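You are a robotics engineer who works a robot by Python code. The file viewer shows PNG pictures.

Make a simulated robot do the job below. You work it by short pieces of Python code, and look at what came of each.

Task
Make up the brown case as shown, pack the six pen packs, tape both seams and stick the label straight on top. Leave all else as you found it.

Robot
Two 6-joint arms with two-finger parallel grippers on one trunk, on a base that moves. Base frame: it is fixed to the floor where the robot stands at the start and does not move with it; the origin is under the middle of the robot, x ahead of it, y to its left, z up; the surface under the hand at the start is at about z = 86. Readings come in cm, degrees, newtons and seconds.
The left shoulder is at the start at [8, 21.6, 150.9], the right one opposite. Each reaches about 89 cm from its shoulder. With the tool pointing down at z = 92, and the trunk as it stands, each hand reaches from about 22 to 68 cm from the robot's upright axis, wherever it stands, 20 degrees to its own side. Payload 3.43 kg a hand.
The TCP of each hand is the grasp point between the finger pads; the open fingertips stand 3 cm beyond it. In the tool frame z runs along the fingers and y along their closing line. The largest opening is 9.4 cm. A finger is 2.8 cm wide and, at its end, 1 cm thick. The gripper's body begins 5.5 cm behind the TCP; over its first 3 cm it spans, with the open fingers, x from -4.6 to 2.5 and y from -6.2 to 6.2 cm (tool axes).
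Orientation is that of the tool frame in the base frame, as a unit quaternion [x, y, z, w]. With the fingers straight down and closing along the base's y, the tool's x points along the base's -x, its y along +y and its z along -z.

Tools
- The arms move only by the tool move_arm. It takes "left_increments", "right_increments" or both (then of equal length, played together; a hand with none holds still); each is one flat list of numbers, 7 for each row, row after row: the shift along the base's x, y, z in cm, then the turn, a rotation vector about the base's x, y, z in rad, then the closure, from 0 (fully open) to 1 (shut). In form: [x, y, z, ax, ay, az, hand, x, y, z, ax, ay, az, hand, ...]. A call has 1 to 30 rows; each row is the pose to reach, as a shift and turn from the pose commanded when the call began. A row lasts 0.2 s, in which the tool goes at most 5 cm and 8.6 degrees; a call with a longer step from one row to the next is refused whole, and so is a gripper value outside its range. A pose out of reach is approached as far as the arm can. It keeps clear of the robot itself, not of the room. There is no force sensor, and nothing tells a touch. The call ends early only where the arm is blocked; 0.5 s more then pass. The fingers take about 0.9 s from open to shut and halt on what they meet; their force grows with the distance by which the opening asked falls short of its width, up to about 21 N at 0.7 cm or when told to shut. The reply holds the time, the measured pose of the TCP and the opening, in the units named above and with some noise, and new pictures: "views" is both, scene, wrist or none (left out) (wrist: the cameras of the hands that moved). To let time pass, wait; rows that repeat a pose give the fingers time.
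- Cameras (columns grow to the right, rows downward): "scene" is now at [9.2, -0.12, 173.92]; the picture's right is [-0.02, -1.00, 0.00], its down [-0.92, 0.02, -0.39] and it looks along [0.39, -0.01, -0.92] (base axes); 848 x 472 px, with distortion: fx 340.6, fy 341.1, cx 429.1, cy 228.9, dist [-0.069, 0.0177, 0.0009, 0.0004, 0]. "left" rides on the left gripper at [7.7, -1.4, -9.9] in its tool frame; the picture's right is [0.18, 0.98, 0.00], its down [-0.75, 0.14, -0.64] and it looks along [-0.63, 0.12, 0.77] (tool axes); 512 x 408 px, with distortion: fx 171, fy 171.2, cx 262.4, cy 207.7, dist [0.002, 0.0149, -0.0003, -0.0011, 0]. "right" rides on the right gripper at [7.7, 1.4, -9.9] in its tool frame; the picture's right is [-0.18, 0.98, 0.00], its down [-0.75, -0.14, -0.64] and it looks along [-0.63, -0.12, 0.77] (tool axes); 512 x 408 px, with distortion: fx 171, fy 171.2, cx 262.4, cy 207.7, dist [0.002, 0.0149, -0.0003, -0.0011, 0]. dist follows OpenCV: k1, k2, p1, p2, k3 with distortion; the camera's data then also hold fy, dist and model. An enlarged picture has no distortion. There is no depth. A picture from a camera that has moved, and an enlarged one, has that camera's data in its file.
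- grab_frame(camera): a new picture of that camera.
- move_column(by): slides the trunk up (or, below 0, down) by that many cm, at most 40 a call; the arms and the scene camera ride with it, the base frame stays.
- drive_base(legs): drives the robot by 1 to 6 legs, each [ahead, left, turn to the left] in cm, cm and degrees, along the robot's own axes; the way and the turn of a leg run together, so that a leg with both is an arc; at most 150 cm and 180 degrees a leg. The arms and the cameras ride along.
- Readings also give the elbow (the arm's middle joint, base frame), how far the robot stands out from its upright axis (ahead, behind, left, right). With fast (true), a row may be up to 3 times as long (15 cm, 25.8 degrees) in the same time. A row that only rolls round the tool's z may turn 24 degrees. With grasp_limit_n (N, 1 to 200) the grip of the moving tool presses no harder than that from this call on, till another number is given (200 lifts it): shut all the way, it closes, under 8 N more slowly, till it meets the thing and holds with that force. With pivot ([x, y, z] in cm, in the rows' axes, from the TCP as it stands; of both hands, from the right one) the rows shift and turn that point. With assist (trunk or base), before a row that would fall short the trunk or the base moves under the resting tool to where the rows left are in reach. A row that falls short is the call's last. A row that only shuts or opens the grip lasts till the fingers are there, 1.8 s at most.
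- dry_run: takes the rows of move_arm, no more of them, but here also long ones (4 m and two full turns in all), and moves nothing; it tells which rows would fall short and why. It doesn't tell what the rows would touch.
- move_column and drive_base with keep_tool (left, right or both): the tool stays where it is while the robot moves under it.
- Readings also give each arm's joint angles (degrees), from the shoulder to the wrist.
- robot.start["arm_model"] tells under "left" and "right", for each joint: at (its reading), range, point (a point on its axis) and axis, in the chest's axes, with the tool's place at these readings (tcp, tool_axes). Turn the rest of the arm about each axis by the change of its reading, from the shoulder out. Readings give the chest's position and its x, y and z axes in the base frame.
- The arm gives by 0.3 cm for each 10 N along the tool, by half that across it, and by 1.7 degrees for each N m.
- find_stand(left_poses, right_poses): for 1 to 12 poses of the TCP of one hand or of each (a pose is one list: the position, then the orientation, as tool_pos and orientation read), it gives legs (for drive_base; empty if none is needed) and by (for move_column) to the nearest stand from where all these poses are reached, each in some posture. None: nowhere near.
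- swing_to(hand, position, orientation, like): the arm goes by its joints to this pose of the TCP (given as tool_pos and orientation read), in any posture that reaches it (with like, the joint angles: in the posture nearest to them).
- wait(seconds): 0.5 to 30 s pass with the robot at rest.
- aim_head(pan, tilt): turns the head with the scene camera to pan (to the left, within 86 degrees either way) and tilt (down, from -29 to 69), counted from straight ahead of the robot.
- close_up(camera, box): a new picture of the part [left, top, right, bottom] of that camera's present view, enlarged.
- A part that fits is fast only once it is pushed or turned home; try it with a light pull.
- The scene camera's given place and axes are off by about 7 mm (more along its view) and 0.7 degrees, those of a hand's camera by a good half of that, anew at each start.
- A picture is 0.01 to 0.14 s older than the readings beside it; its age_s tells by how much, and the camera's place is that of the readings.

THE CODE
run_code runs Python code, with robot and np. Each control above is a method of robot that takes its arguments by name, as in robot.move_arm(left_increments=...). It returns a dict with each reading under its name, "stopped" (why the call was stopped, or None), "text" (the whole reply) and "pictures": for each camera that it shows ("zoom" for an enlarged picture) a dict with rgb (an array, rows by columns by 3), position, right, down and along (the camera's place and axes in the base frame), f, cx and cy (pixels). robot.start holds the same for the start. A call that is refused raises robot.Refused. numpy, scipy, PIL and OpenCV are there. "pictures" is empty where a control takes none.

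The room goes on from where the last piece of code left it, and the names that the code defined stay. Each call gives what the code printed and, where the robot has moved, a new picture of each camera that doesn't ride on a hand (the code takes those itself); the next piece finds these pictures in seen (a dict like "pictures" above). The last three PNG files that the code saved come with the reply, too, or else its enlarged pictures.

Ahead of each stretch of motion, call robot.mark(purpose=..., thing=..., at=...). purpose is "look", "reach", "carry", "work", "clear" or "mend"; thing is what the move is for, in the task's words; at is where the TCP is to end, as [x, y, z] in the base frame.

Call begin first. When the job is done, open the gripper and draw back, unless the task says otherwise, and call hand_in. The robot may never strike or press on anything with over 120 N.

Request:
begin()

```text
The code runs in /workdir/runs/start0.
time_s: 0.0
left_tool_pos: [32.18, 22.08, 103.7]
left_orientation: [0.0, 1.0, 0.0, 0.0]
left_grip_width: 9.38
left_joint angles: [1.1, -16.0, 0.0, 129.4, 0.0, -113.4, -1.0]
left_elbow: [1.7, 21.38, 115.0]
right_tool_pos: [38.55, -5.74, 97.2]
right_orientation: [0.0, 1.0, 0.0, 0.001]
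right_grip_width: 9.4
right_joint angles: [-27.4, -1.8, 0.0, 104.1, 0.0, -102.3, 27.4]
right_elbow: [10.41, -20.48, 114.37]
trunk travel left (down, up): [-84.0, 0.0]
robot x, y, heading: [-0.49, 0.2, -0.2]
stands out: [43.7, 33.2, 30.5, 31.0]
chest position: [0.04, -0.14, 150.76]
chest axes: [[1.0, 0.0, -0.0001], [0.0, 1.0, 0.0], [0.0001, 0.0, 1.0]]
head pan, tilt: [-1.2, 66.8]
at 0 s; pictures: scene
```

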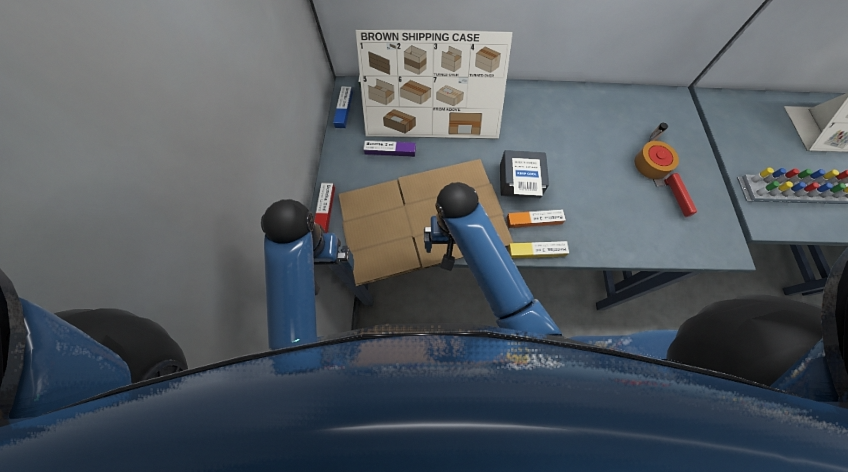

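```python
from PIL import Image
import cv2, json
print(robot.start.keys())
print(robot.start['arm_model'])
def sv(r,name,key='zoom'):
    Image.fromarray(r['pictures'][key]['rgb']).save(name+'.png')
r=robot.close_up(camera='scene',box=[350,25,520,145]); sv(r,'poster'); print(r['text']); print({k:v for k,v in r['pictures']['zoom'].items() if k!='rgb'}, r['pictures']['zoom']['rgb'].shape)
r=robot.close_up(camera='scene',box=[300,130,600,300]); sv(r,'case')
r=robot.close_up(camera='scene',box=[610,110,730,230]); sv(r,'gun')
```

```text
dict_keys(['stopped', 'text', 'time_s', 'left_tool_pos', 'left_orientation', 'left_grip_width', 'left_joint angles', 'left_elbow', 'right_tool_pos', 'right_orientation', 'right_grip_width', 'right_joint angles', 'right_elbow', 'trunk travel left (down, up)', 'robot x, y, heading', 'stands out', 'chest position', 'chest axes', 'head pan, tilt', 'pictures', 'arm_model'])
{'left': {'at': [1.05, -16.02, 0.0, 129.45, 0.04, -113.39, -1.02], 'range': [[-107.0, 107.0], [-66.0, 124.0], [0.0, 0.0], [2.0, 147.0], [-164.0, 164.0], [-115.0, 115.0], [-172.0, 172.0]], 'point': [[7.98, 21.56, 10.21], [7.98, 21.56, 0.02], [4.98, 21.5, -10.43], [1.54, 21.44, -35.84], [12.33, 21.64, -35.19], [32.14, 22.0, -26.6], [32.15, 22.0, -33.6]], 'axis': [[-0.0001, 0.0, 1.0], [0.0183, -0.9998, 0.0], [0.0, 0.0, 0.0], [0.0183, -0.9998, 0.0], [-0.9174, -0.0168, -0.3977], [0.0181, -0.9998, 0.0006], [-0.0008, 0.0006, 1.0]], 'slides': [False, False, False, False, False, False, False], 'tcp': [32.16, 21.99, -47.1], 'tool_axes': [[-1.0, -0.0002, -0.0008], [-0.0002, 1.0, -0.0006], [0.0008, -0.0006, -1.0]]}, 'right': {'at': [-27.36, -1.77, 0.0, 104.09, 0.02, -102.3, 27.39], 'range': [[-107.0, 107.0], [-66.0, 124.0], [0.0, 0.0], [2.0, 147.0], [-164.0, 164.0], [-115.0, 115.0], [-172.0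, 172.0]], 'point': [[7.98, -21.57, 10.21], [7.98, -21.57, 0.02], [7.68, -21.72, -10.85], [10.28, -20.38, -36.32], [19.8, -15.45, -37.76], [38.53, -5.76, -33.15], [38.54, -5.75, -40.15]], 'axis': [[0.0001, 0.0, -1.0], [0.4596, -0.8881, 0.0], [0.0, 0.0, 0.0], [0.4596, -0.8881, 0.0], [0.8677, 0.449, 0.2135], [0.4596, -0.8881, -0.0002], [0.0004, 0.0005, -1.0]], 'slides': [False, False, False, False, False, False, False], 'tcp': [38.54, -5.75, -53.65], 'tool_axes': [[-1.0, 0.0004, -0.0004], [0.0004, 1.0, 0.0005], [0.0004, 0.0005, -1.0]]}}
3.79 times; it has an f, cx and cy of its own
{'position': array([ 9.2000e+00, -1.2000e-01,  1.7392e+02]), 'right': array([-0.0208, -0.9998,  0.    ]), 'down': array([-0.9187,  0.0191, -0.3945]), 'along': array([ 0.3944, -0.0082, -0.9189]), 'f': 1289.8, 'cx': 401.1, 'cy': 794.1, 'age_s': 0.048} (475, 848, 3)
at 0 s; pictures: poster.png, case.png, gun.png
```

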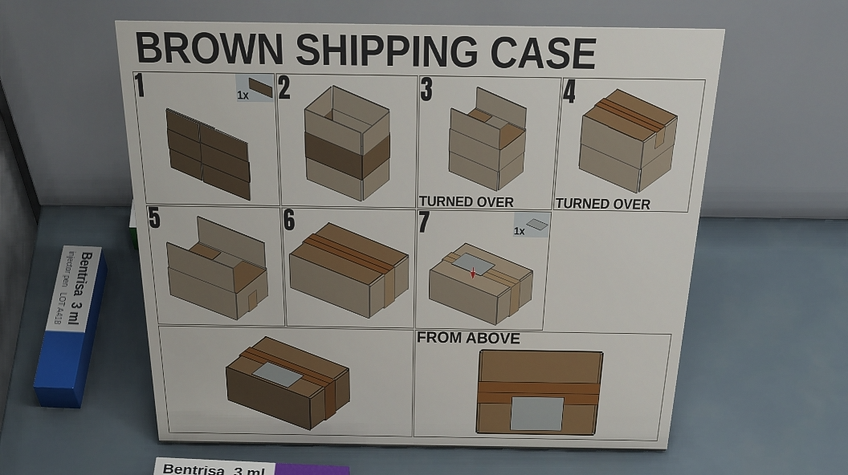

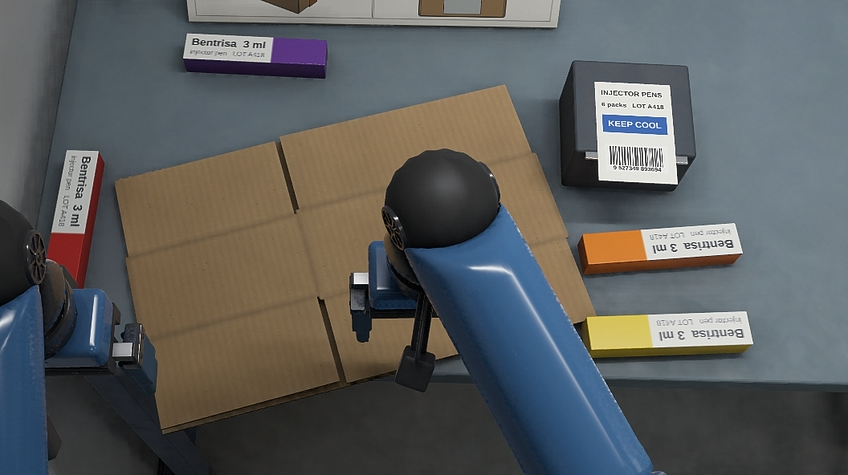

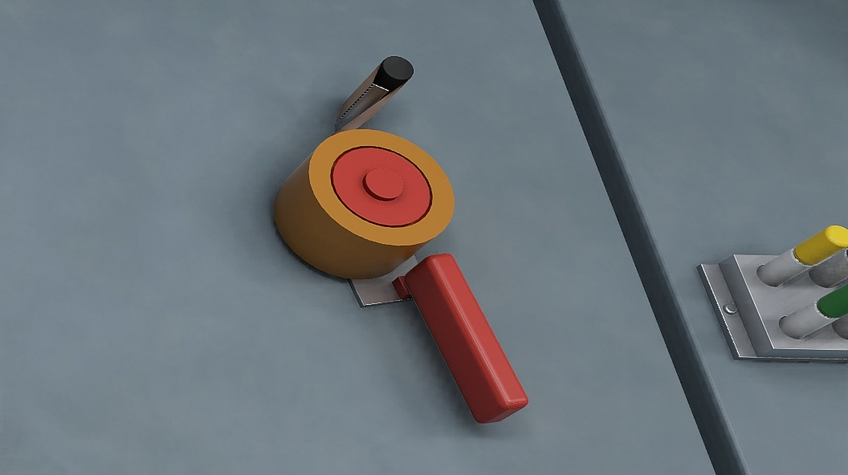

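```python
r=robot.close_up(camera='scene',box=[356,40,436,85]); sv(r,'p1')
r=robot.close_up(camera='scene',box=[428,40,508,85]); sv(r,'p2')
r=robot.close_up(camera='scene',box=[360,74,470,112]); sv(r,'p3')
```

```text
at 0 s; pictures: p1.png, p2.png, p3.png
```

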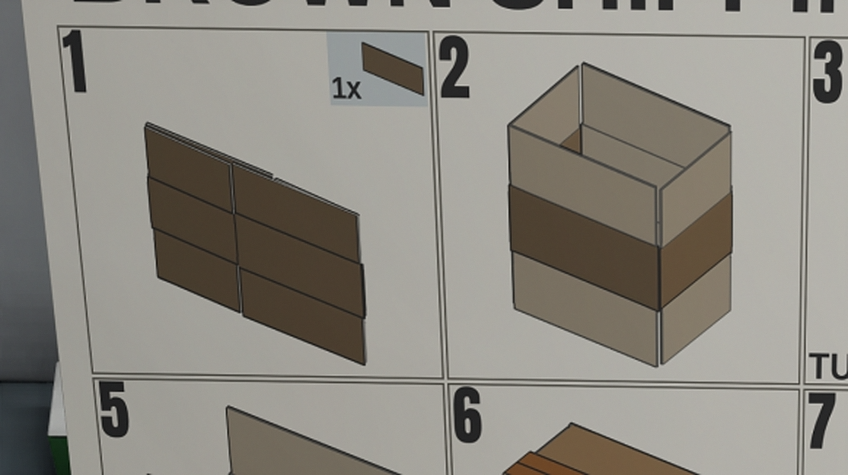

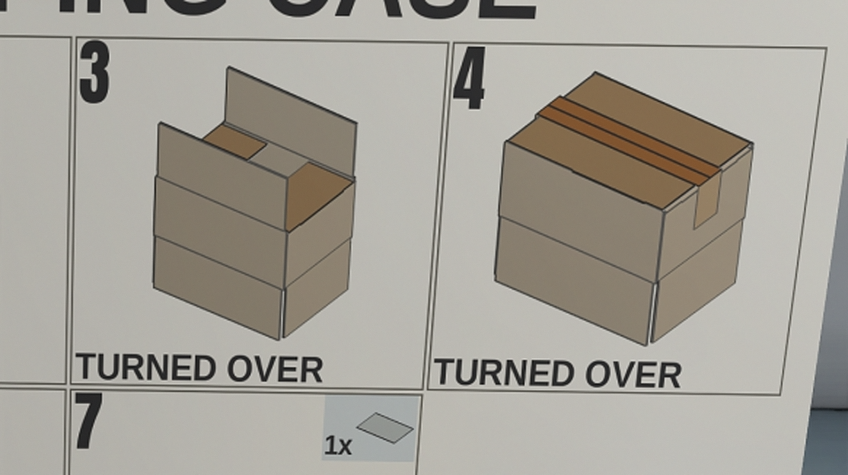

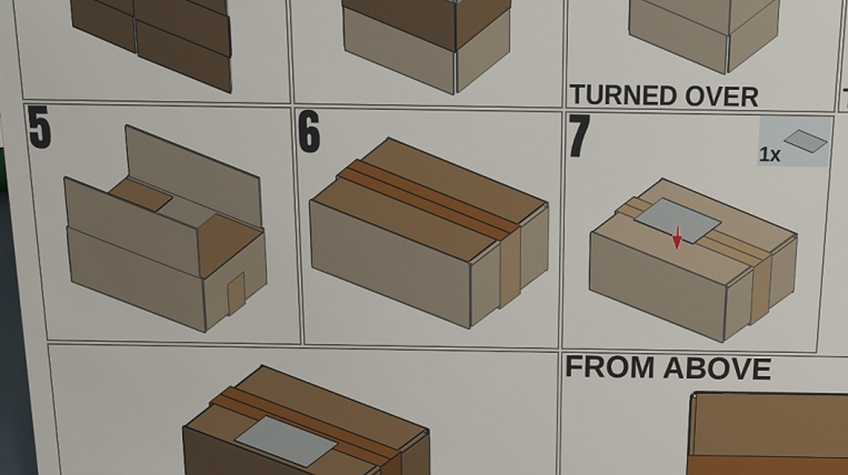

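```python
r=robot.close_up(camera='scene',box=[375,100,495,140]); sv(r,'p4')
r=robot.grab_frame(camera='left'); sv(r,'l','left'); print(r['text'])
r=robot.grab_frame(camera='right'); sv(r,'r','right'); print(r['text'])
```

```text
taken
taken
at 0 s; pictures: p4.png, l.png, r.png
```

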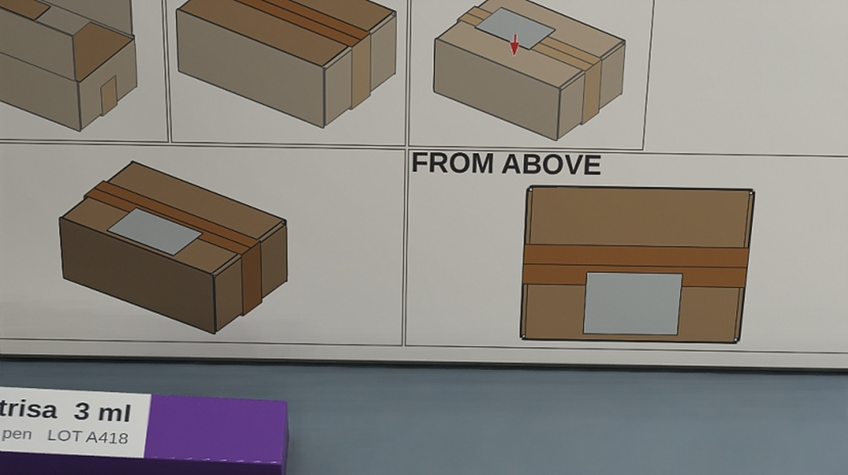

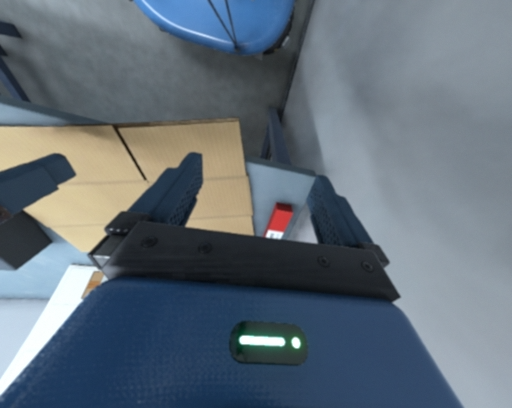

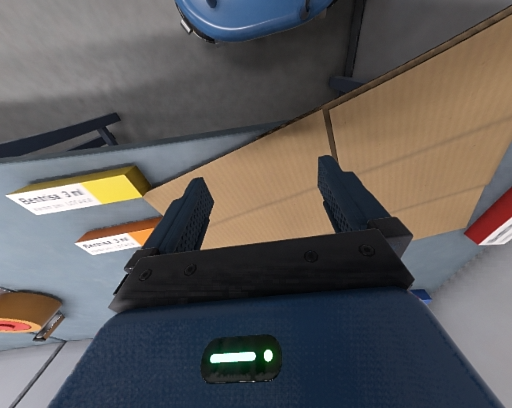

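```python
from scipy.spatial.transform import Rotation as Rot
np.set_printoptions(precision=2,suppress=True,linewidth=160)
def ray(p,u,v):
    if 'dist' in p and p['dist'] is not None:
        K=np.array([[p['f'],0,p['cx']],[0,p.get('fy',p['f']),p['cy']],[0,0,1.]])
        x,y=cv2.undistortPointsIter(np.array([[[u,v]]],float),K,np.array(p['dist'],float),None,None,(3,50,1e-9))[0,0]
    else:
        x=(u-p['cx'])/p['f']; y=(v-p['cy'])/p['f']
    d=np.array(p['along'])+x*np.array(p['right'])+y*np.array(p['down'])
    return np.array(p['position'],float),d/np.linalg.norm(d)
def onz(p,u,v,z):
    o,d=ray(p,u,v); return o+d*(z-o[2])/d[2]
def onplane(p,u,v,pt,n):
    o,d=ray(p,u,v); return o+d*np.dot(np.array(pt)-o,n)/np.dot(d,n)
def proj(p,X):
    X=np.atleast_2d(np.array(X,float))-np.array(p['position'])
    c=np.stack([X@np.array(p['right']),X@np.array(p['down']),X@np.array(p['along'])],1)
    K=np.array([[p['f'],0,p['cx']],[0,p.get('fy',p['f']),p['cy']],[0,0,1.]])
    D=np.array(p['dist'],float) if p.get('dist') is not None else np.zeros(5)
    return cv2.projectPoints(c,np.zeros(3),np.zeros(3),K,D)[0][:,0]
def tri(*obs):
    A=np.zeros((3,3));b=np.zeros(3);rs=[]
    for p,u,v in obs:
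        o,d=ray(p,u,v);M=np.eye(3)-np.outer(d,d);A+=M;b+=M@o;rs.append((o,M))
    X=np.linalg.solve(A,b)
    return X,[round(float(np.linalg.norm(M@(X-o))),2) for o,M in rs]
P={}
def zoom(cam,box,name):
    r=robot.close_up(camera=cam,box=[int(b) for b in box]); p=r['pictures']['zoom']; P[name]=p
    Image.fromarray(p['rgb']).save(name+'.png'); return p
def grab(cam,name,scale=1):
    r=robot.grab_frame(camera=cam); p=r['pictures'][cam]; P[name]=p
    im=Image.fromarray(p['rgb'])
    if scale!=1: im=im.resize((im.width*scale,im.height*scale),Image.LANCZOS)
    im.save(name+'.png'); return p
s0=grab('scene','s0')
print({k:v for k,v in s0.items() if k!='rgb'})
zoom('scene',[300,130,600,300],'case0')
zoom('right',[0,0,512,408],'r0')
zoom('left',[0,0,512,408],'l0')
print({k:v for k,v in P['r0'].items() if k!='rgb'},P['r0']['rgb'].shape)
```

```text
{'position': array([  9.2 ,  -0.12, 173.92]), 'right': array([-0.02, -1.  ,  0.  ]), 'down': array([-0.92,  0.02, -0.39]), 'along': array([ 0.39, -0.01, -0.92]), 'f': 340.6, 'cx': 429.1, 'cy': 228.9, 'fy': 341.1, 'dist': array([-0.07,  0.02,  0.  ,  0.  ,  0.  ]), 'model': 'radial', 'age_s': 0.048}
{'position': array([ 30.78,  -4.26, 107.2 ]), 'right': array([0.18, 0.98, 0.  ]), 'down': array([ 0.75, -0.14,  0.64]), 'along': array([ 0.63, -0.12, -0.77]), 'f': 177.0, 'cx': 260.0, 'cy': 207.8, 'age_s': 0.015} (410, 512, 3)
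at 0 s; pictures: case0.png, r0.png, l0.png
```

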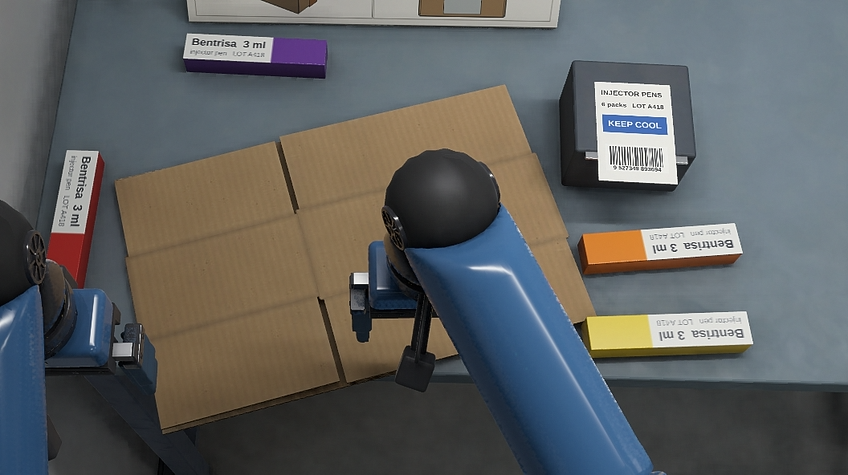

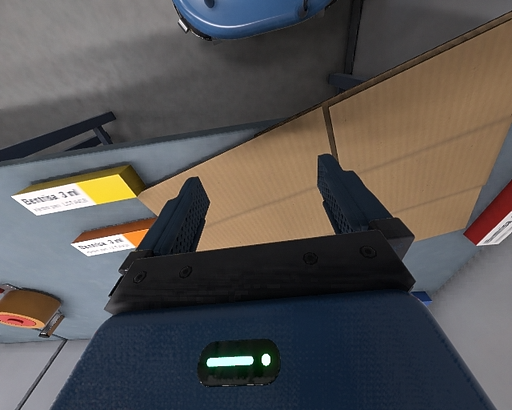

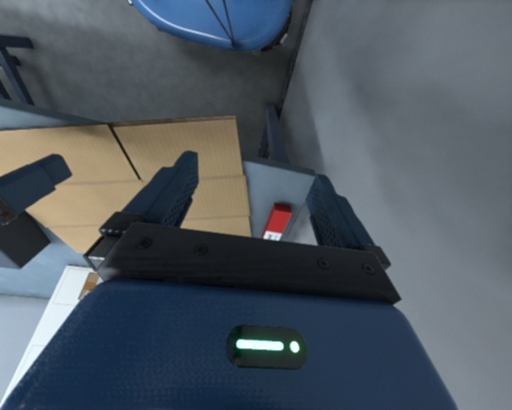

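```python
zoom('scene',[335,215,455,295],'c1')
zoom('left',[80,90,290,260],'l1')
zoom('right',[250,0,512,210],'r1')
```

```text
at 0 s; pictures: c1.png, l1.png, r1.png
```

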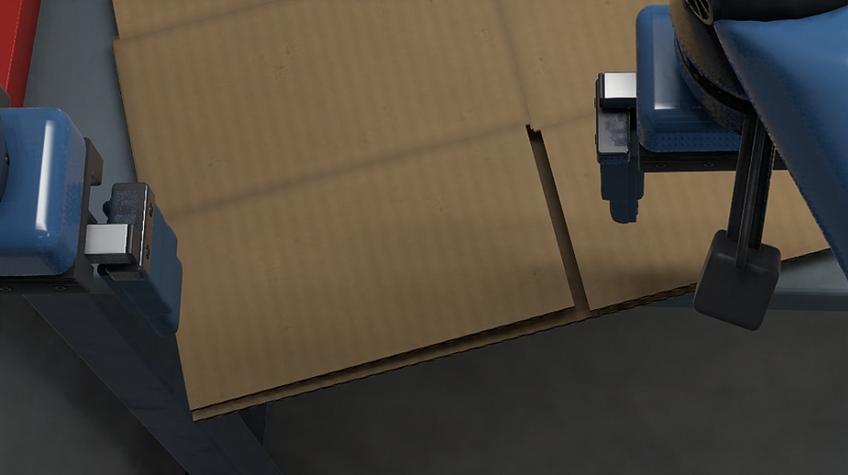

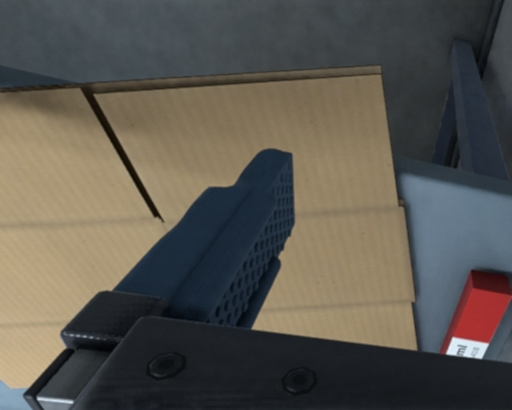

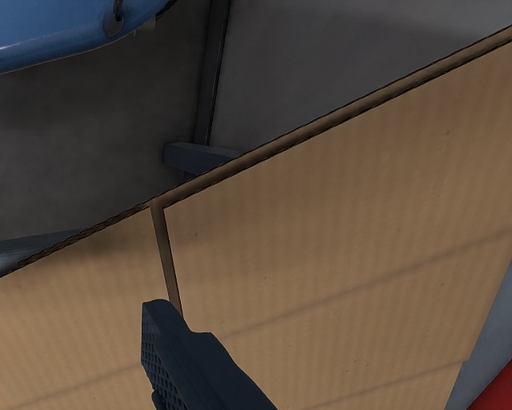

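```python
c1,l1,r1=P['c1'],P['l1'],P['r1']
print('slot outer minor',tri((c1,574,306),(l1,95,94),(r1,163,209)))
print('slot outer major',tri((c1,590,311),(l1,81,88),(r1,151,207)))
print('slot inner',tri((c1,529,125),(l1,161,218)))
print('left near corner top',tri((c1,192,411),(l1,382,75)))
print('left near corner bot',tri((c1,194,419),(l1,381,66)))
print('left crease far',tri((c1,115,39),(l1,414,302),(r1,469,360)))
c=P['case0']
for z in (86,86.8):
  print(z)
  for n,uv in dict(FL=(115,180),FS1=(275,141),FS2=(280,136),FR=(504,85),Fi=(297,211),crFL=(126,258),crFR=(536,153),crNR=(568,236),NR=(595,314),Ni=(319,297),NS1=(338,381),NS2=(345,383),NL=(161,429)).items():
    print(n,onz(c,*uv,z))
for n,uv in dict(FL=(333,76),NR=(755,269),FR=(689,86),NRb=(600,267),L=(318,170)).items(): print(n,onz(s0,*uv,86))
```

```text
slot outer minor (array([35.51,  1.7 , 87.47]), [0.02, 0.05, 0.06])
slot outer major (array([35.27,  1.04, 87.55]), [0.05, 0.05, 0.09])
slot inner (array([44.02,  3.61, 87.52]), [0.22, 0.22])
left near corner top (array([31.18, 18.47, 87.39]), [0.08, 0.08])
left near corner bot (array([30.78, 18.37, 87.36]), [0.03, 0.03])
left crease far (array([49.13, 23.18, 87.  ]), [0.21, 0.18, 0.06])
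86
FL [58.83 25.58 86.  ]
FS1 [63.33  8.51 86.  ]
FS2 [63.95  7.98 86.  ]
FR [ 70.1  -17.08  86.  ]
Fi [54.69  6.04 86.  ]
crFL [49.61 23.67 86.  ]
crFR [ 61.22 -19.85  86.  ]
crNR [ 51.17 -22.26  86.  ]
NR [ 42.42 -24.05  86.  ]
Ni [44.85  3.74 86.  ]
NS1 [35.95  1.9  86.  ]
NS2 [35.73  1.21 86.  ]
NL [31.53 18.88 86.  ]
86.8
FL [58.38 25.34 86.8 ]
FS1 [62.84  8.43 86.8 ]
FS2 [63.45  7.9  86.8 ]
FR [ 69.55 -16.93  86.8 ]
Fi [54.28  5.99 86.8 ]
crFL [49.24 23.45 86.8 ]
crFR [ 60.75 -19.67  86.8 ]
crNR [ 50.79 -22.06  86.8 ]
NR [ 42.12 -23.83  86.8 ]
Ni [44.52  3.7  86.8 ]
NS1 [35.71  1.88 86.8 ]
NS2 [35.49  1.2  86.8 ]
NL [31.33 18.71 86.8 ]
FL [106.92  32.14  86.  ]
NR [ 32.87 -92.26  86.  ]
FR [101.38 -96.28  86.  ]
NRb [ 34.71 -47.22  86.  ]
L [67.28 32.76 86.  ]
at 0 s; pictures: none, as the robot has not moved
```

```python
zoom('scene',[635,115,685,165],'g1')
zoom('scene',[490,140,570,205],'lab1')
zoom('scene',[320,60,400,135],'back1')
```

```text
at 0 s; pictures: g1.png, lab1.png, back1.png
```

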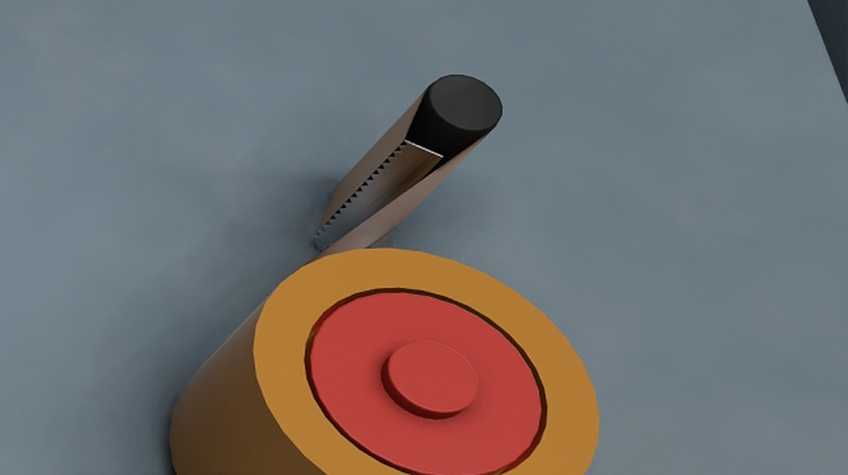

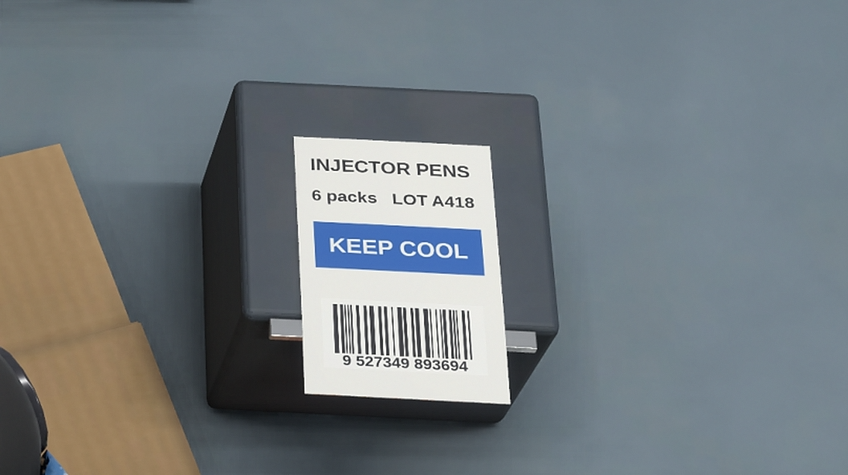

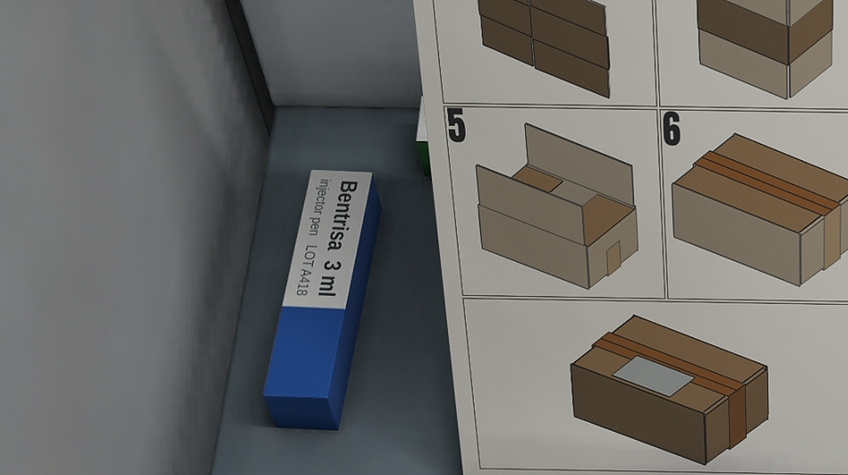

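```python
zoom('right',[0,270,90,350],'g2')
zoom('right',[0,140,170,270],'r2')
zoom('left',[220,130,330,250],'l2')
```

```text
at 0 s; pictures: g2.png, r2.png, l2.png
```

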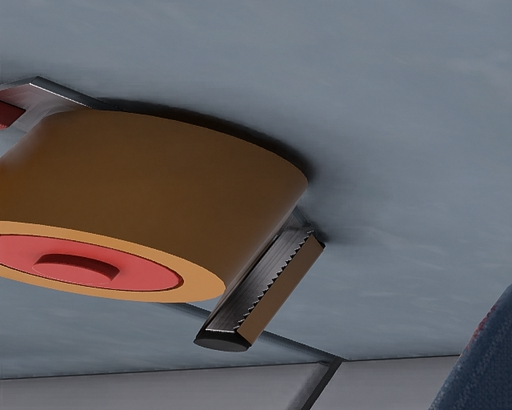

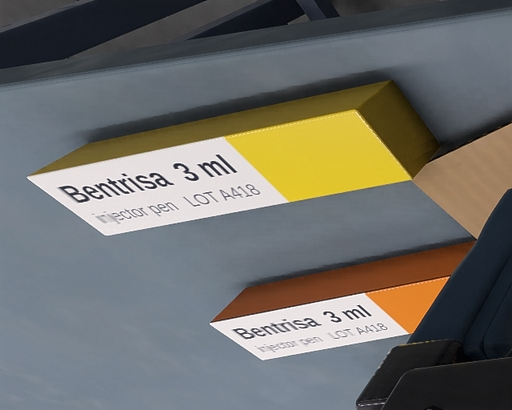

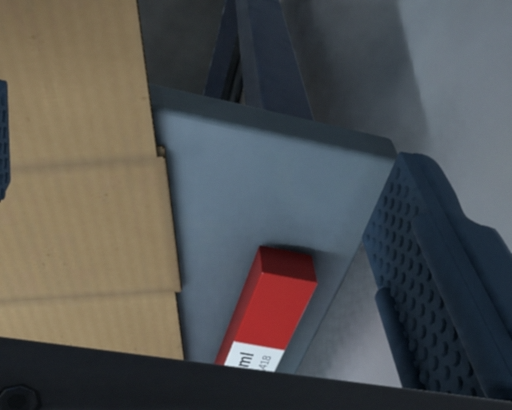

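```python
zoom('scene',[495,200,585,270],'pk1')
zoom('scene',[305,130,425,235],'pk2')
zoom('scene',[625,135,715,225],'g3')
```

```text
at 0 s; pictures: pk1.png, pk2.png, g3.png
```

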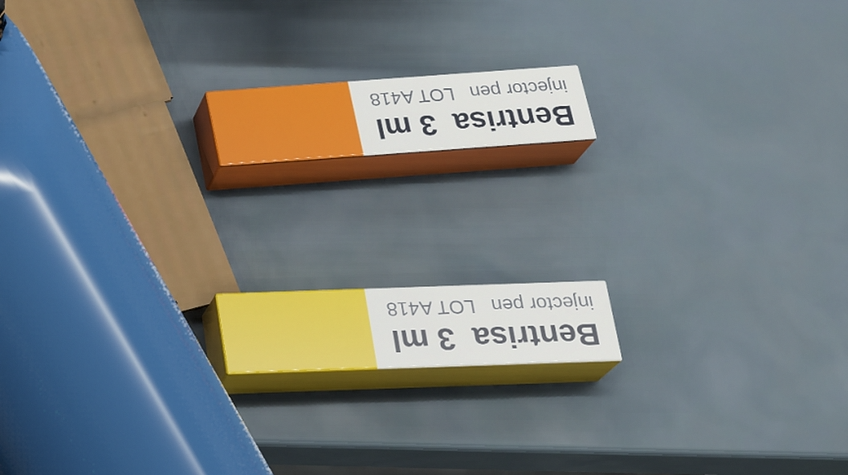

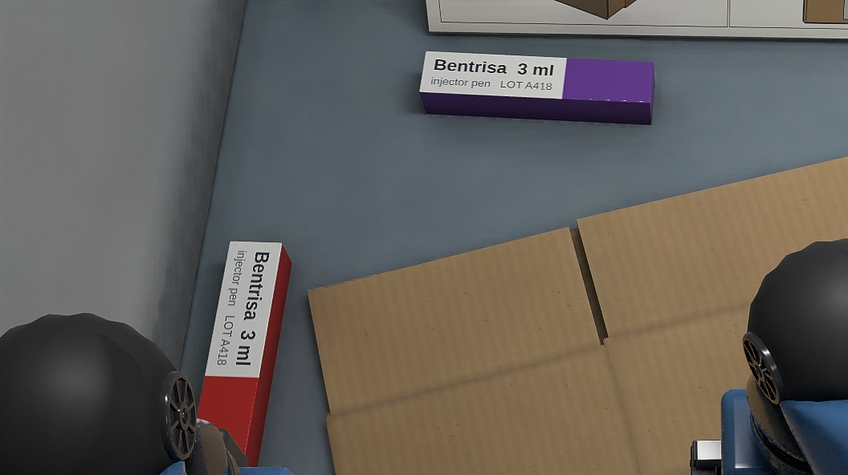

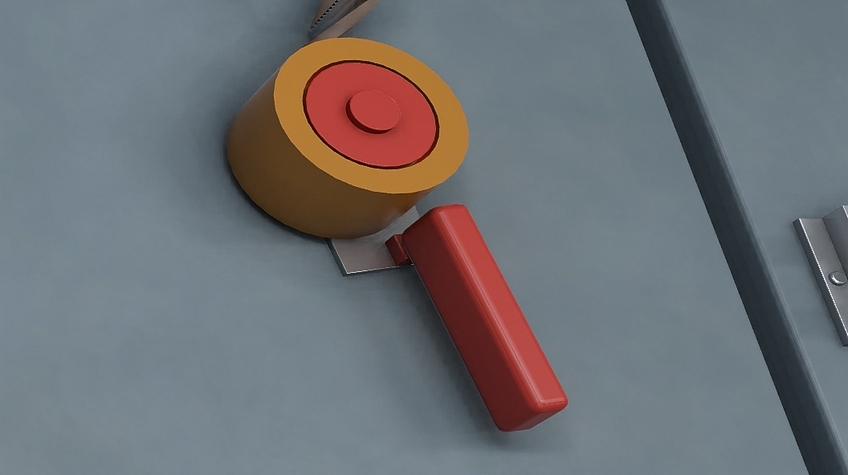

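```python
pk1,r2,l2,g1,g2,g3,pk2=[P[k] for k in 'pk1 r2 l2 g1 g2 g3 pk2'.split()]
for n,a,b in [('y top NR',(622,360),(27,177)),('y top FR',(605,280),(107,236)),('y top NL',(226,375),(355,110)),('y top FL',(216,294),(413,179)),('y bot NR',(597,381),(91,143)),('y bot NL',(223,394),(389,80)),('o top NR',(596,139),(210,322)),('o top FR',(577,65),(262,360)),('o bot NR',(574,164),(248,286))]:
    print(n,tri((pk1,*a),(r2,*b)))
print('hub top',tri((g3,374,109),(g2,76,272)))
print('roller top',tri((g1,465,102),(g2,222,344)))
print('blade tip top',tri((g1,404,140),(g2,236,330)))
print('blade root top',tri((g1,442,155),(g2,206,329)))
print('plate corner',tri((g3,347,274),(g2,29,83)))
print('table edge', onz(l2,160,110,86.3),onz(l2,390,158,86.3),onz(r2,0,84,86.3),onz(r2,480,14,86.3),onz(pk1,300,443,86.3),onz(pk1,840,452,86.3))
print('red',[onz(pk2,*uv,89.7) for uv in [(229,241),(282,242),(204,376),(260,378)]],onz(l2,259,278,89.7),onz(l2,318,283,89.7))
print('purple',[onz(pk2,*uv,89.7) for uv in [(425,51),(654,61),(420,92),(654,103)]])
b=P['back1']
print('blue',[onz(b,*uv,89.7) for uv in [(311,170),(372,172),(263,395),(329,398)]])
print('green',[onz(b,*uv,89.7) for uv in [(423,97),(416,140)]],onz(b,424,175,86.3))
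print('poster',onz(pk2,430,33,86.3),onz(s0,499,139,86.3))
print('wall',onz(b,273,107,86.3),onz(b,213,470,86.3),onz(pk2,190,320,86.3),onz(l2,390,158,86.3),onz(l2,297,370,86.3))
```

```text
y top NR (array([ 38.02, -38.11,  88.83]), [0.07, 0.07])
y top FR (array([ 41.39, -38.03,  88.86]), [0.08, 0.08])
y top NL (array([ 37.74, -22.44,  88.83]), [0.09, 0.09])
y top FL (array([ 41.18, -22.46,  88.68]), [0.07, 0.07])
y bot NR (array([ 38.06, -38.14,  86.13]), [0.08, 0.08])
y bot NL (array([ 37.92, -23.02,  85.79]), [0.06, 0.06])
o top NR (array([ 47.59, -38.79,  88.83]), [0.08, 0.08])
o top FR (array([ 50.91, -38.54,  88.97]), [0.08, 0.08])
o bot NR (array([ 47.65, -38.86,  86.19]), [0.09, 0.09])
hub top (array([ 67.05, -70.58,  92.31]), [0.11, 0.11])
roller top (array([ 78.14, -75.1 ,  92.22]), [0.11, 0.11])
blade tip top (array([ 76.71, -72.72,  92.05]), [0.1, 0.1])
blade root top (array([ 75.98, -73.73,  92.14]), [0.09, 0.09])
plate corner (array([ 59.31, -70.16,  86.97]), [0.11, 0.11])
table edge [37.66 20.32 86.3 ] [38.1  32.64 86.3 ] [ 34.96 -38.75  86.3 ] [ 35.99 -17.36  86.3 ] [ 35.58 -25.72  86.3 ] [ 34.75 -47.21  86.3 ]
red [array([60.42, 29.9 , 89.7 ]), array([60.28, 26.5 , 89.7 ]), array([50.83, 30.43, 89.7 ]), array([50.62, 26.97, 89.7 ])] [44.75 26.91 89.7 ] [44.5  30.18 89.7 ]
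purple [array([75.08, 18.17, 89.7 ]), array([73.93,  2.63, 89.7 ]), array([71.72, 18.32, 89.7 ]), array([70.5 ,  2.65, 89.7 ])]
blue [array([97.84, 27.41, 89.7 ]), array([97.62, 24.09, 89.7 ]), array([82.45, 28.61, 89.7 ]), array([82.18, 25.2 , 89.7 ])]
green [array([103.11,  21.65,  89.7 ]), array([99.91, 21.84, 89.7 ])] [100.91  22.11  86.3 ]
poster [79.3  18.63 86.3 ] [ 77.47 -23.8   86.3 ]
wall [106.29  31.11  86.3 ] [80.48 31.94 86.3 ] [56.59 33.02 86.3 ] [38.1  32.64 86.3 ] [55.66 32.55 86.3 ]
at 0 s; pictures: none, as the robot has not moved
```

```python
from scipy.optimize import least_squares
AM=robot.start['arm_model']
ST=dict(robot.start)
def fk(h,q):
    m=AM[h]; R=np.eye(3); t=np.zeros(3); pts=[]
    for i in range(7):
        a=np.array(m['axis'][i]); p=np.array(m['point'][i])
        pts.append(R@p+t)
        if np.linalg.norm(a)<.5: continue
        Ri=Rot.from_rotvec(a/np.linalg.norm(a)*np.radians(q[i]-m['at'][i])).as_matrix()
        t=R@(p-Ri@p)+t; R=R@Ri
    T=Rot.from_matrix(np.array(m['tool_axes']).T).as_matrix()
    return R@np.array(m['tcp'])+t, R@T, np.array(pts)
IDX=[0,1,3,4,5,6]
def chest(st=None):
    st=st or ST
    return np.array(st['chest position'],float), np.array(st['chest axes'],float).T
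def mkchest(x,y,z,hd=0): return np.array([x,y,z],float), Rot.from_euler('z',hd,degrees=True).as_matrix()
def ik(h,pos,R,q0,ch=None):
    cp,cR=ch or chest()
    pl=cR.T@(np.array(pos)-cp); Rl=cR.T@R
    rg=np.array(AM[h]['range'])[IDX]
    def f(x):
        q=np.zeros(7); q[IDX]=x; p,Rq,_=fk(h,q)
        return np.r_[p-pl,30*Rot.from_matrix(Rq@Rl.T).as_rotvec()]
    x0=np.clip(np.array(q0,float)[IDX],rg[:,0]+.01,rg[:,1]-.01)
    s=least_squares(f,x0,bounds=(rg[:,0],rg[:,1]),xtol=1e-6,ftol=1e-6,max_nfev=60)
    q=np.zeros(7); q[IDX]=s.x
    return q,float(np.linalg.norm(s.fun))
def TR(z,y=None,x=None):
    z=np.array(z,float); z/=np.linalg.norm(z)
    if y is not None:
        y=np.array(y,float); y-=z*(y@z); y/=np.linalg.norm(y); x=np.cross(y,z)
    else:
        x=np.array(x,float); x-=z*(x@z); x/=np.linalg.norm(x); y=np.cross(z,x)
    return np.stack([x,y,z],1)
def RV(ax,deg): ax=np.array(ax,float); return Rot.from_rotvec(ax/np.linalg.norm(ax)*np.radians(deg)).as_matrix()
l0=P['l0']; r0=P['r0']
print('wall/floor',onz(l0,283,108,0),onz(l0,311,2,0))
print('base front',onz(l0,228,50,20),onz(l0,228,50,10),onz(l0,275,48,10),onz(r0,215,38,15))
print('base tri',tri((l0,232,45),(r0,262,25)))
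print('leg',onz(l0,272,105,3),onz(s0,600,308,3),onz(s0,604,303,5),onz(s0,690,272,5))
print('poster top',[onplane(s0,356,30,[79.3,18.6,86.1],[np.cos(np.radians(a)),-0.04,-np.sin(np.radians(a))]) for a in (10,15,20,25)],[onplane(s0,512,32,[79.3,18.6,86.1],[np.cos(np.radians(a)),-0.04,-np.sin(np.radians(a))]) for a in (10,15,20,25)])
lb=P['lab1']
for z in (91,92,93,94): print(z,onz(lb,248,318,z),onz(lb,557,331,z),onz(lb,236,82,z),onz(lb,538,95,z))
print(onz(lb,207,406,86.1),onz(lb,500,423,86.1),onz(lb,201,185,86.1))
```

```text
wall/floor [42.94 37.17  0.  ] [ 2.19 38.24  0.  ]
base front [24.06  7.47 20.  ] [24.01  6.07 10.  ] [19.59 26.13 10.  ] [ 21.61 -19.78  15.  ]
base tri (array([ 18.69,   0.76, -35.9 ]), [2.57, 2.57])
leg [42.16 30.41  3.  ] [ 37.37 -87.11   3.  ] [ 39.45 -88.68   5.  ] [  54.1  -139.42    5.  ]
poster top [array([ 85.06,  15.93, 119.4 ]), array([ 87.64,  16.48, 117.55]), array([ 90.05,  16.99, 115.82]), array([ 92.34,  17.47, 114.17])] [array([ 83.54, -21.55, 119.42]), array([ 86.05, -22.27, 117.59]), array([ 88.37, -22.94, 115.88]), array([ 90.57, -23.58, 114.27])]
91 [ 58.38 -22.96  91.  ] [ 57.54 -35.    91.  ] [ 69.57 -23.7   91.  ] [ 68.67 -36.01  91.  ]
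92 [ 57.79 -22.68  92.  ] [ 56.96 -34.58  92.  ] [ 68.85 -23.42  92.  ] [ 67.96 -35.58  92.  ]
93 [ 57.2  -22.41  93.  ] [ 56.38 -34.16  93.  ] [ 68.12 -23.13  93.  ] [ 67.24 -35.15  93.  ]
94 [ 56.6  -22.13  94.  ] [ 55.79 -33.74  94.  ] [ 67.39 -22.85  94.  ] [ 66.52 -34.71  94.  ]
[ 57.17 -22.17  86.1 ] [ 56.14 -34.04  86.1 ] [ 67.87 -23.03  86.1 ]
at 0 s; pictures: none, as the robot has not moved
```

```python
CMD={}; GRIP={'left':0.0,'right':0.0}
def upd(r,sync=False):
    for k,v in r.items():
        if k not in('pictures','text'): ST[k]=v
    for h in('left','right'):
        if sync or h not in CMD: CMD[h]=meas(h)
    return r
def meas(h): return np.array(ST[h+'_tool_pos'],float),Rot.from_quat(ST[h+'_orientation']).as_matrix()
upd(robot.start,True)
robot.mark(purpose='look',thing='floor behind the robot',at=ST['right_tool_pos'])
r=upd(robot.aim_head(pan=-86,tilt=52)); print(r['text'])
P['sb']=r['pictures']['scene']
```

```text
time_s: 2.0
left_tool_pos: [32.17, 22.08, 103.7]
left_orientation: [0.0, 1.0, 0.0, 0.0]
left_grip_width: 9.38
left_joint angles: [1.0, -16.0, 0.0, 129.4, 0.0, -113.4, -1.0]
left_elbow: [1.7, 21.38, 115.0]
right_tool_pos: [38.55, -5.74, 97.2]
right_orientation: [0.0, 1.0, 0.0, 0.001]
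right_grip_width: 9.4
right_joint angles: [-27.4, -1.8, 0.0, 104.1, 0.0, -102.3, 27.4]
right_elbow: [10.41, -20.48, 114.37]
trunk travel left (down, up): [-84.0, 0.0]
robot x, y, heading: [-0.49, 0.2, -0.2]
stands out: [43.7, 33.2, 30.5, 31.0]
chest position: [0.04, -0.14, 150.76]
chest axes: [[1.0, 0.0, -0.0001], [0.0, 1.0, 0.0], [0.0001, 0.0, 1.0]]
head pan, tilt: [-85.9, 51.9]
at 2 s; pictures: scene
```

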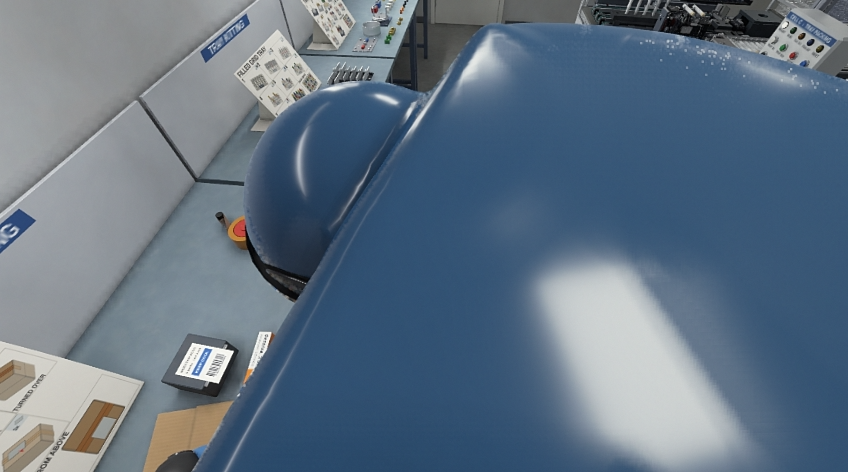

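```python
sb=P['sb']
for uv in [(578,20),(700,38),(760,55),(845,72)]: print(uv,onz(sb,*uv,90),onz(sb,*uv,110))
def pathik(h,poses,q0,ch):
    out=[];q=q0
    for p,R in poses:
        q,e=ik(h,p,R,q,ch); out.append((q,e))
    return out
def interp(a,b,n):
    rv=Rot.from_matrix(b[1]@a[1].T).as_rotvec()
    return [(a[0]+(b[0]-a[0])*t,Rot.from_rotvec(rv*t).as_matrix()@a[1]) for t in np.linspace(0,1,n+1)[1:]]
V=np.array([np.cos(np.radians(14.4)),np.sin(np.radians(14.4)),0]); U=np.array([V[1],-V[0],0]); Z=np.array([0,0,1.])
NLb=np.array([30.8,18.4,86.3])
RD=TR([0,0,-1],y=[0,1,0])
for bz in (150.8,135,120,105):
  ch=mkchest(-22,-8,bz)
  for h,u,q0 in(('left',13,ST['left_joint angles']),('right',30.5,ST['right_joint angles'])):
    start=(CMD[h][0]+[-22,-8,bz-150.8],RD)
    tgt=(NLb+U*u-V*6+Z*2,TR(V,y=[0,0,-1]))
    o=pathik(h,interp(start,tgt,10),q0,ch)
    print(bz,h,o[-1][0],round(max(e for q,e in o),2), 'minj6',round(min(abs(q[5]) for q,e in o)))
```

```text
(578, 20) [ -77.23 -257.25   90.  ] [ -58.38 -199.12  110.  ]
(700, 38) [-150.98 -239.98   90.  ] [-114.94 -185.88  110.  ]
(760, 55) [-178.29 -220.33   90.  ] [-135.88 -170.82  110.  ]
(845, 72) [-215.85 -203.45   90.  ] [-164.68 -157.87  110.  ]
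150.8 left [-25.84  -9.51   0.    83.64 -77.65 -35.82 172.  ] 13.42 minj6 7
150.8 right [ -25.85   15.86    0.     20.1  -164.    -54.28   80.68] 1.15 minj6 36
135 left [-30.98 -13.2    0.   100.61 -81.75 -44.8  172.  ] 5.33 minj6 22
135 right [ -23.87   -7.45    0.     85.29 -141.61  -15.38   52.64] 0.0 minj6 15
120 left [-32.64 -13.87   0.   118.32 -76.9  -48.71 160.59] 0.0 minj6 36
120 right [-23.87  -9.61   0.   114.55 -32.91 -17.64 -58.33] 0.0 minj6 18
105 left [-32.64  -3.65   0.   138.28 -56.8  -61.   126.55] 1.16 minj6 59
105 right [-23.88   0.3    0.   133.89 -13.47 -45.   -80.38] 0.0 minj6 45
at 2 s; pictures: none, as the robot has not moved
```

```python
def cl(w): return float(np.clip(1-w/9.4,0,1))
def rvec(Ra,Rb): return Rot.from_matrix(Rb@Ra.T).as_rotvec()
def plan(left=None,right=None,v=18.,w=38.,ease=True,tmin=0.):
    """waypoints: (pos|None,R|None,width|None[,min seconds]) -> rows per hand of (pos,R,closure)"""
    W={h:x for h,x in(('left',left),('right',right)) if x}
    n=max(len(x) for x in W.values()); K={}
    for h,x in W.items():
        k=[(CMD[h][0],CMD[h][1],GRIP[h])]
        for i in range(n):
            a=x[i] if i<len(x) and x[i] is not None else (None,None,None)
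            k.append((k[-1][0] if a[0] is None else np.array(a[0],float),k[-1][1] if a[1] is None else a[1],k[-1][2] if a[2] is None else cl(a[2])))
        K[h]=k
    T=[]
    for i in range(n):
        t=1e-3
        for h,k in K.items():
            t=max(t,np.linalg.norm(k[i+1][0]-k[i][0])/v,np.degrees(np.linalg.norm(rvec(k[i][1],k[i+1][1])))/w)
            x=W[h]
            if i<len(x) and x[i] is not None and len(x[i])>3: t=max(t,x[i][3])
        T.append(t)
    C=np.r_[0,np.cumsum(T)]; tot=C[-1]
    ta=min(.4,tot) if ease else 0
    N=max(1,int(np.ceil(max(tot+ta,tmin)/.2-1e-6)))
    def sfun(t):
        if not ease: return t*tot
        tt=t*(tot+ta)
        if tt<ta: return tt*tt/(2*ta)
        if tt>tot: return tot-(tot+ta-tt)**2/(2*ta)
        return tt-ta/2
    out={h:[] for h in K}
    for j in range(1,N+1):
        s=sfun(j/N); i=min(n-1,max(0,np.searchsorted(C,s)-1)); f=np.clip((s-C[i])/T[i],0,1)
        for h,k in K.items():
            a,b=k[i],k[i+1]
            out[h].append((a[0]+(b[0]-a[0])*f,Rot.from_rotvec(rvec(a[1],b[1])*f).as_matrix()@a[1],a[2]+(b[2]-a[2])*f))
    return out
def incs(h,rows,base=None):
    p0,R0=base or CMD[h]; o=[]; prev=np.zeros(3)
    for p,R,c in rows:
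        rv=rvec(R0,R); a=np.linalg.norm(rv)
        if a>1e-6:
            alt=rv*(a-2*np.pi)/a
            if np.linalg.norm(alt-prev)<np.linalg.norm(rv-prev): rv=alt
        prev=rv; o+= [round(float(x),4) for x in np.r_[p-p0,rv,np.clip(c,0,1)]]
    return o
def check(rows,ch=None,verbose=True):
    res={}
    for h,rw in rows.items():
        o=pathik(h,[(p,R) for p,R,c in rw],ST[h+'_joint angles'],ch); Q=np.array([q for q,e in o])
        Q0=np.vstack([ST[h+'_joint angles'],Q])
        if verbose: print(h,'rows',len(rw),'err',round(max(e for q,e in o),2),'maxstep',round(np.abs(np.diff(Q0,axis=0)).max(),1),'\n  min',Q.min(0).round(),'max',Q.max(0).round(),'end',Q[-1].round())
        res[h]=Q
    return res
def dry(rows):
    kw={h+'_increments':incs(h,rw[:: max(1,int(np.ceil(len(rw)/29)))]+[rw[-1]]) for h,rw in rows.items()}
    r=robot.dry_run(**kw); print(r['text']); return r
def status():
    for h in('left','right'):
        p,R=meas(h); print(h,p,'err',(p-CMD[h][0]).round(2),'rot',np.degrees(rvec(CMD[h][1],R)).round(1),'w',ST[h+'_grip_width'],'q',ST[h+'_joint angles'])
    print('t',ST['time_s'],'chest',ST['chest position'],'stopped',ST['stopped'])
def play(rows,quiet=False,**kw):
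    N=len(next(iter(rows.values()))); nc=int(np.ceil(N/30)); b=np.linspace(0,N,nc+1).round().astype(int)
    for i in range(nc):
        part={h:rw[b[i]:b[i+1]] for h,rw in rows.items()}
        r=upd(robot.move_arm(**{h+'_increments':incs(h,rw) for h,rw in part.items()},**kw))
        for h,rw in part.items(): CMD[h]=(rw[-1][0].copy(),rw[-1][1].copy()); GRIP[h]=rw[-1][2]
        if r['stopped']:
            print('STOPPED',r['stopped']); print(r['text']); status()
            for h in part: CMD[h]=meas(h)
            raise RuntimeError('stopped')
    if not quiet: status()
    return r
def go(left=None,right=None,v=18.,w=38.,ease=True,tmin=0.,quiet=False,**kw):
    return play(plan(left,right,v,w,ease,tmin),quiet,**kw)
def mark(p,t,at): robot.mark(purpose=p,thing=t,at=[round(float(x),1) for x in at])
RH=TR(V,y=[0,0,-1])
for bz in (115,110):
 for by in (-8,-12):
  ch=mkchest(-24,by,bz)
  for h,u,q0,R in(('left',13,ST['left_joint angles'],RH),('right',28.5,ST['right_joint angles'],RH)):
    start=(CMD[h][0]+[-24,by,bz-150.8],RD)
    tgt=(NLb+U*u-V*7+Z*1,R)
    o=pathik(h,interp(start,tgt,12),q0,ch)
    print(bz,by,h,o[-1][0],round(max(e for q,e in o),2), 'minj6',round(min(abs(q[5]) for q,e in o)),fk(h,o[-1][0])[2][3]+ch[0])
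```

```text
115 -8 left [-31.92 -10.9    0.   123.07 -70.17 -50.25 150.59] 0.0 minj6 42 [-18.75  15.26  78.73]
115 -8 right [-26.37  -6.35   0.   118.76 -29.08 -25.28 -63.29] 0.0 minj6 25 [-16.31 -29.71  78.59]
115 -12 left [-24.33 -13.99   0.   125.74 -65.18 -43.57 147.47] 0.0 minj6 37 [-20.73  11.69  78.95]
115 -12 right [-32.72  -3.26   0.   115.61 -41.04 -28.61 -52.6 ] 0.0 minj6 29 [-14.63 -32.68  78.63]
110 -8 left [-31.92  -7.89   0.   129.87 -63.17 -54.14 139.2 ] 0.0 minj6 49 [-17.13  14.25  73.61]
110 -8 right [-26.38  -3.42   0.   125.35 -21.85 -33.9  -71.58] 0.0 minj6 34 [-14.64 -28.88  73.62]
110 -12 left [-24.33 -10.96   0.   132.69 -56.73 -48.44 135.33] 0.0 minj6 45 [-18.98  10.9   73.73]
110 -12 right [-32.72  -0.4    0.   122.08 -32.23 -36.12 -63.  ] 0.0 minj6 36 [-13.11 -31.7   73.75]
at 2 s; pictures: none, as the robot has not moved
```

```python
preL=NLb+U*13-V*7.5+Z*0.0
preR=NLb+U*28.5-V*8.0+Z*2.0
mark('reach','brown case',preR)
upd(robot.aim_head(pan=2,tilt=40))
r=upd(robot.drive_base(legs=[[-24,-10,0]]),True); print(r['text'])
P['s1']=r['pictures']['scene']
rows=plan(left=[(preL+Z*39,RH,2.5)],right=[(preR+Z*39,RH,2.5)],v=20,w=38)
check(rows); dry(rows)
```

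```text
time_s: 6.5
left_tool_pos: [8.01, 12.07, 103.76]
left_orientation: [-0.001, 1.0, 0.0, 0.001]
left_grip_width: 9.38
left_joint angles: [1.1, -16.0, 0.0, 129.4, 0.0, -113.4, -1.0]
left_elbow: [-22.55, 11.33, 115.27]
right_tool_pos: [14.46, -15.74, 97.25]
right_orientation: [-0.001, 1.0, 0.001, 0.001]
right_grip_width: 9.4
right_joint angles: [-27.4, -1.8, 0.0, 104.1, 0.0, -102.3, 27.4]
right_elbow: [-13.31, -30.3, 114.29]
trunk travel left (down, up): [-84.0, 0.0]
robot x, y, heading: [-24.01, -10.04, 0.0]
stands out: [43.6, 41.1, 37.3, 37.1]
chest position: [-24.02, -10.13, 150.87]
chest axes: [[1.0, 0.0016, 0.0013], [-0.0016, 1.0, 0.0007], [-0.0013, -0.0007, 1.0]]
head pan, tilt: [2.0, 39.9]
left rows 19 err 0.0 maxstep 15.4 
  min [ -29.  -25.    0.  128.  -65. -113.   -0.] max [  7. -12.   0. 142.  17. -42. 145.] end [-29. -12.   0. 128. -65. -49. 145.]
right rows 19 err 0.0 maxstep 9.2 
  min [ -44.   -5.    0.  105.  -48. -103.  -65.] max [-28.  -1.   0. 124.  -1. -34.  27.] end [-30.  -4.   0. 124. -30. -34. -65.]
every row is in reach
at 6 s; pictures: scene
```

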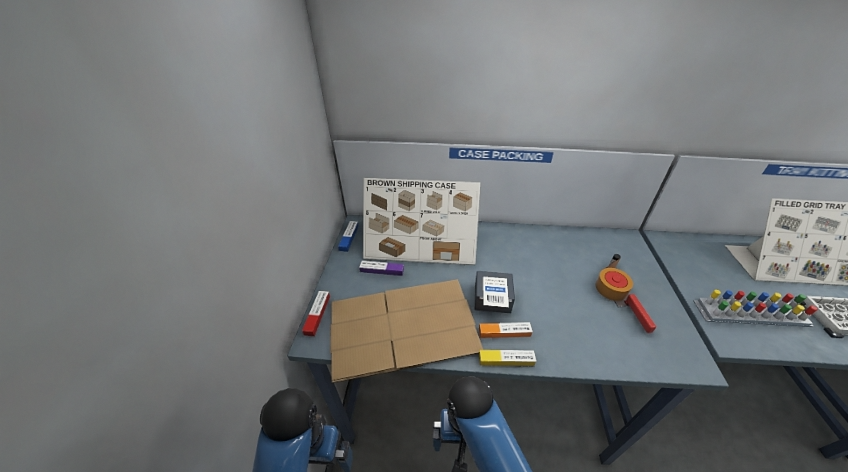

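```python
zoom('scene',[585,245,675,340],'g4')
zoom('scene',[465,262,530,320],'lab2')
zoom('scene',[320,270,500,390],'case1')
zoom('scene',[325,170,490,280],'post1')
play(rows)
r=upd(robot.move_column(by=-39),True); status()
zoom('scene',[300,180,560,330],'case2')
grab('left','l',2); grab('right','r',2)
```

```text
left [ 26.84   3.83 125.23] err [ 0.07 -0.11 -0.07] rot [-0.1 -0.4 -0.1] w 2.47 q [-29.2, -12.0, 0.0, 127.8, -65.5, -49.0, 145.0]
right [ 30.32 -11.15 127.29] err [ 0.18  0.04 -0.01] rot [ 0.  -0.   0.1] w 2.55 q [-30.1, -4.0, 0.0, 124.2, -29.5, -33.7, -64.7]
t 11.3 chest [-23.97, -9.95, 150.9] stopped None
left [26.9   3.94 86.2 ] err [0. 0. 0.] rot [0. 0. 0.] w 2.47 q [-29.2, -12.0, 0.0, 127.7, -65.7, -48.9, 145.3]
right [ 30.29 -11.25  88.23] err [0. 0. 0.] rot [0. 0. 0.] w 2.55 q [-30.1, -4.1, 0.0, 124.1, -29.6, -33.5, -64.5]
t 16.7 chest [-23.98, -9.98, 112.0] stopped None
at 17 s; pictures: scene, case2.png, l.png, r.png
```

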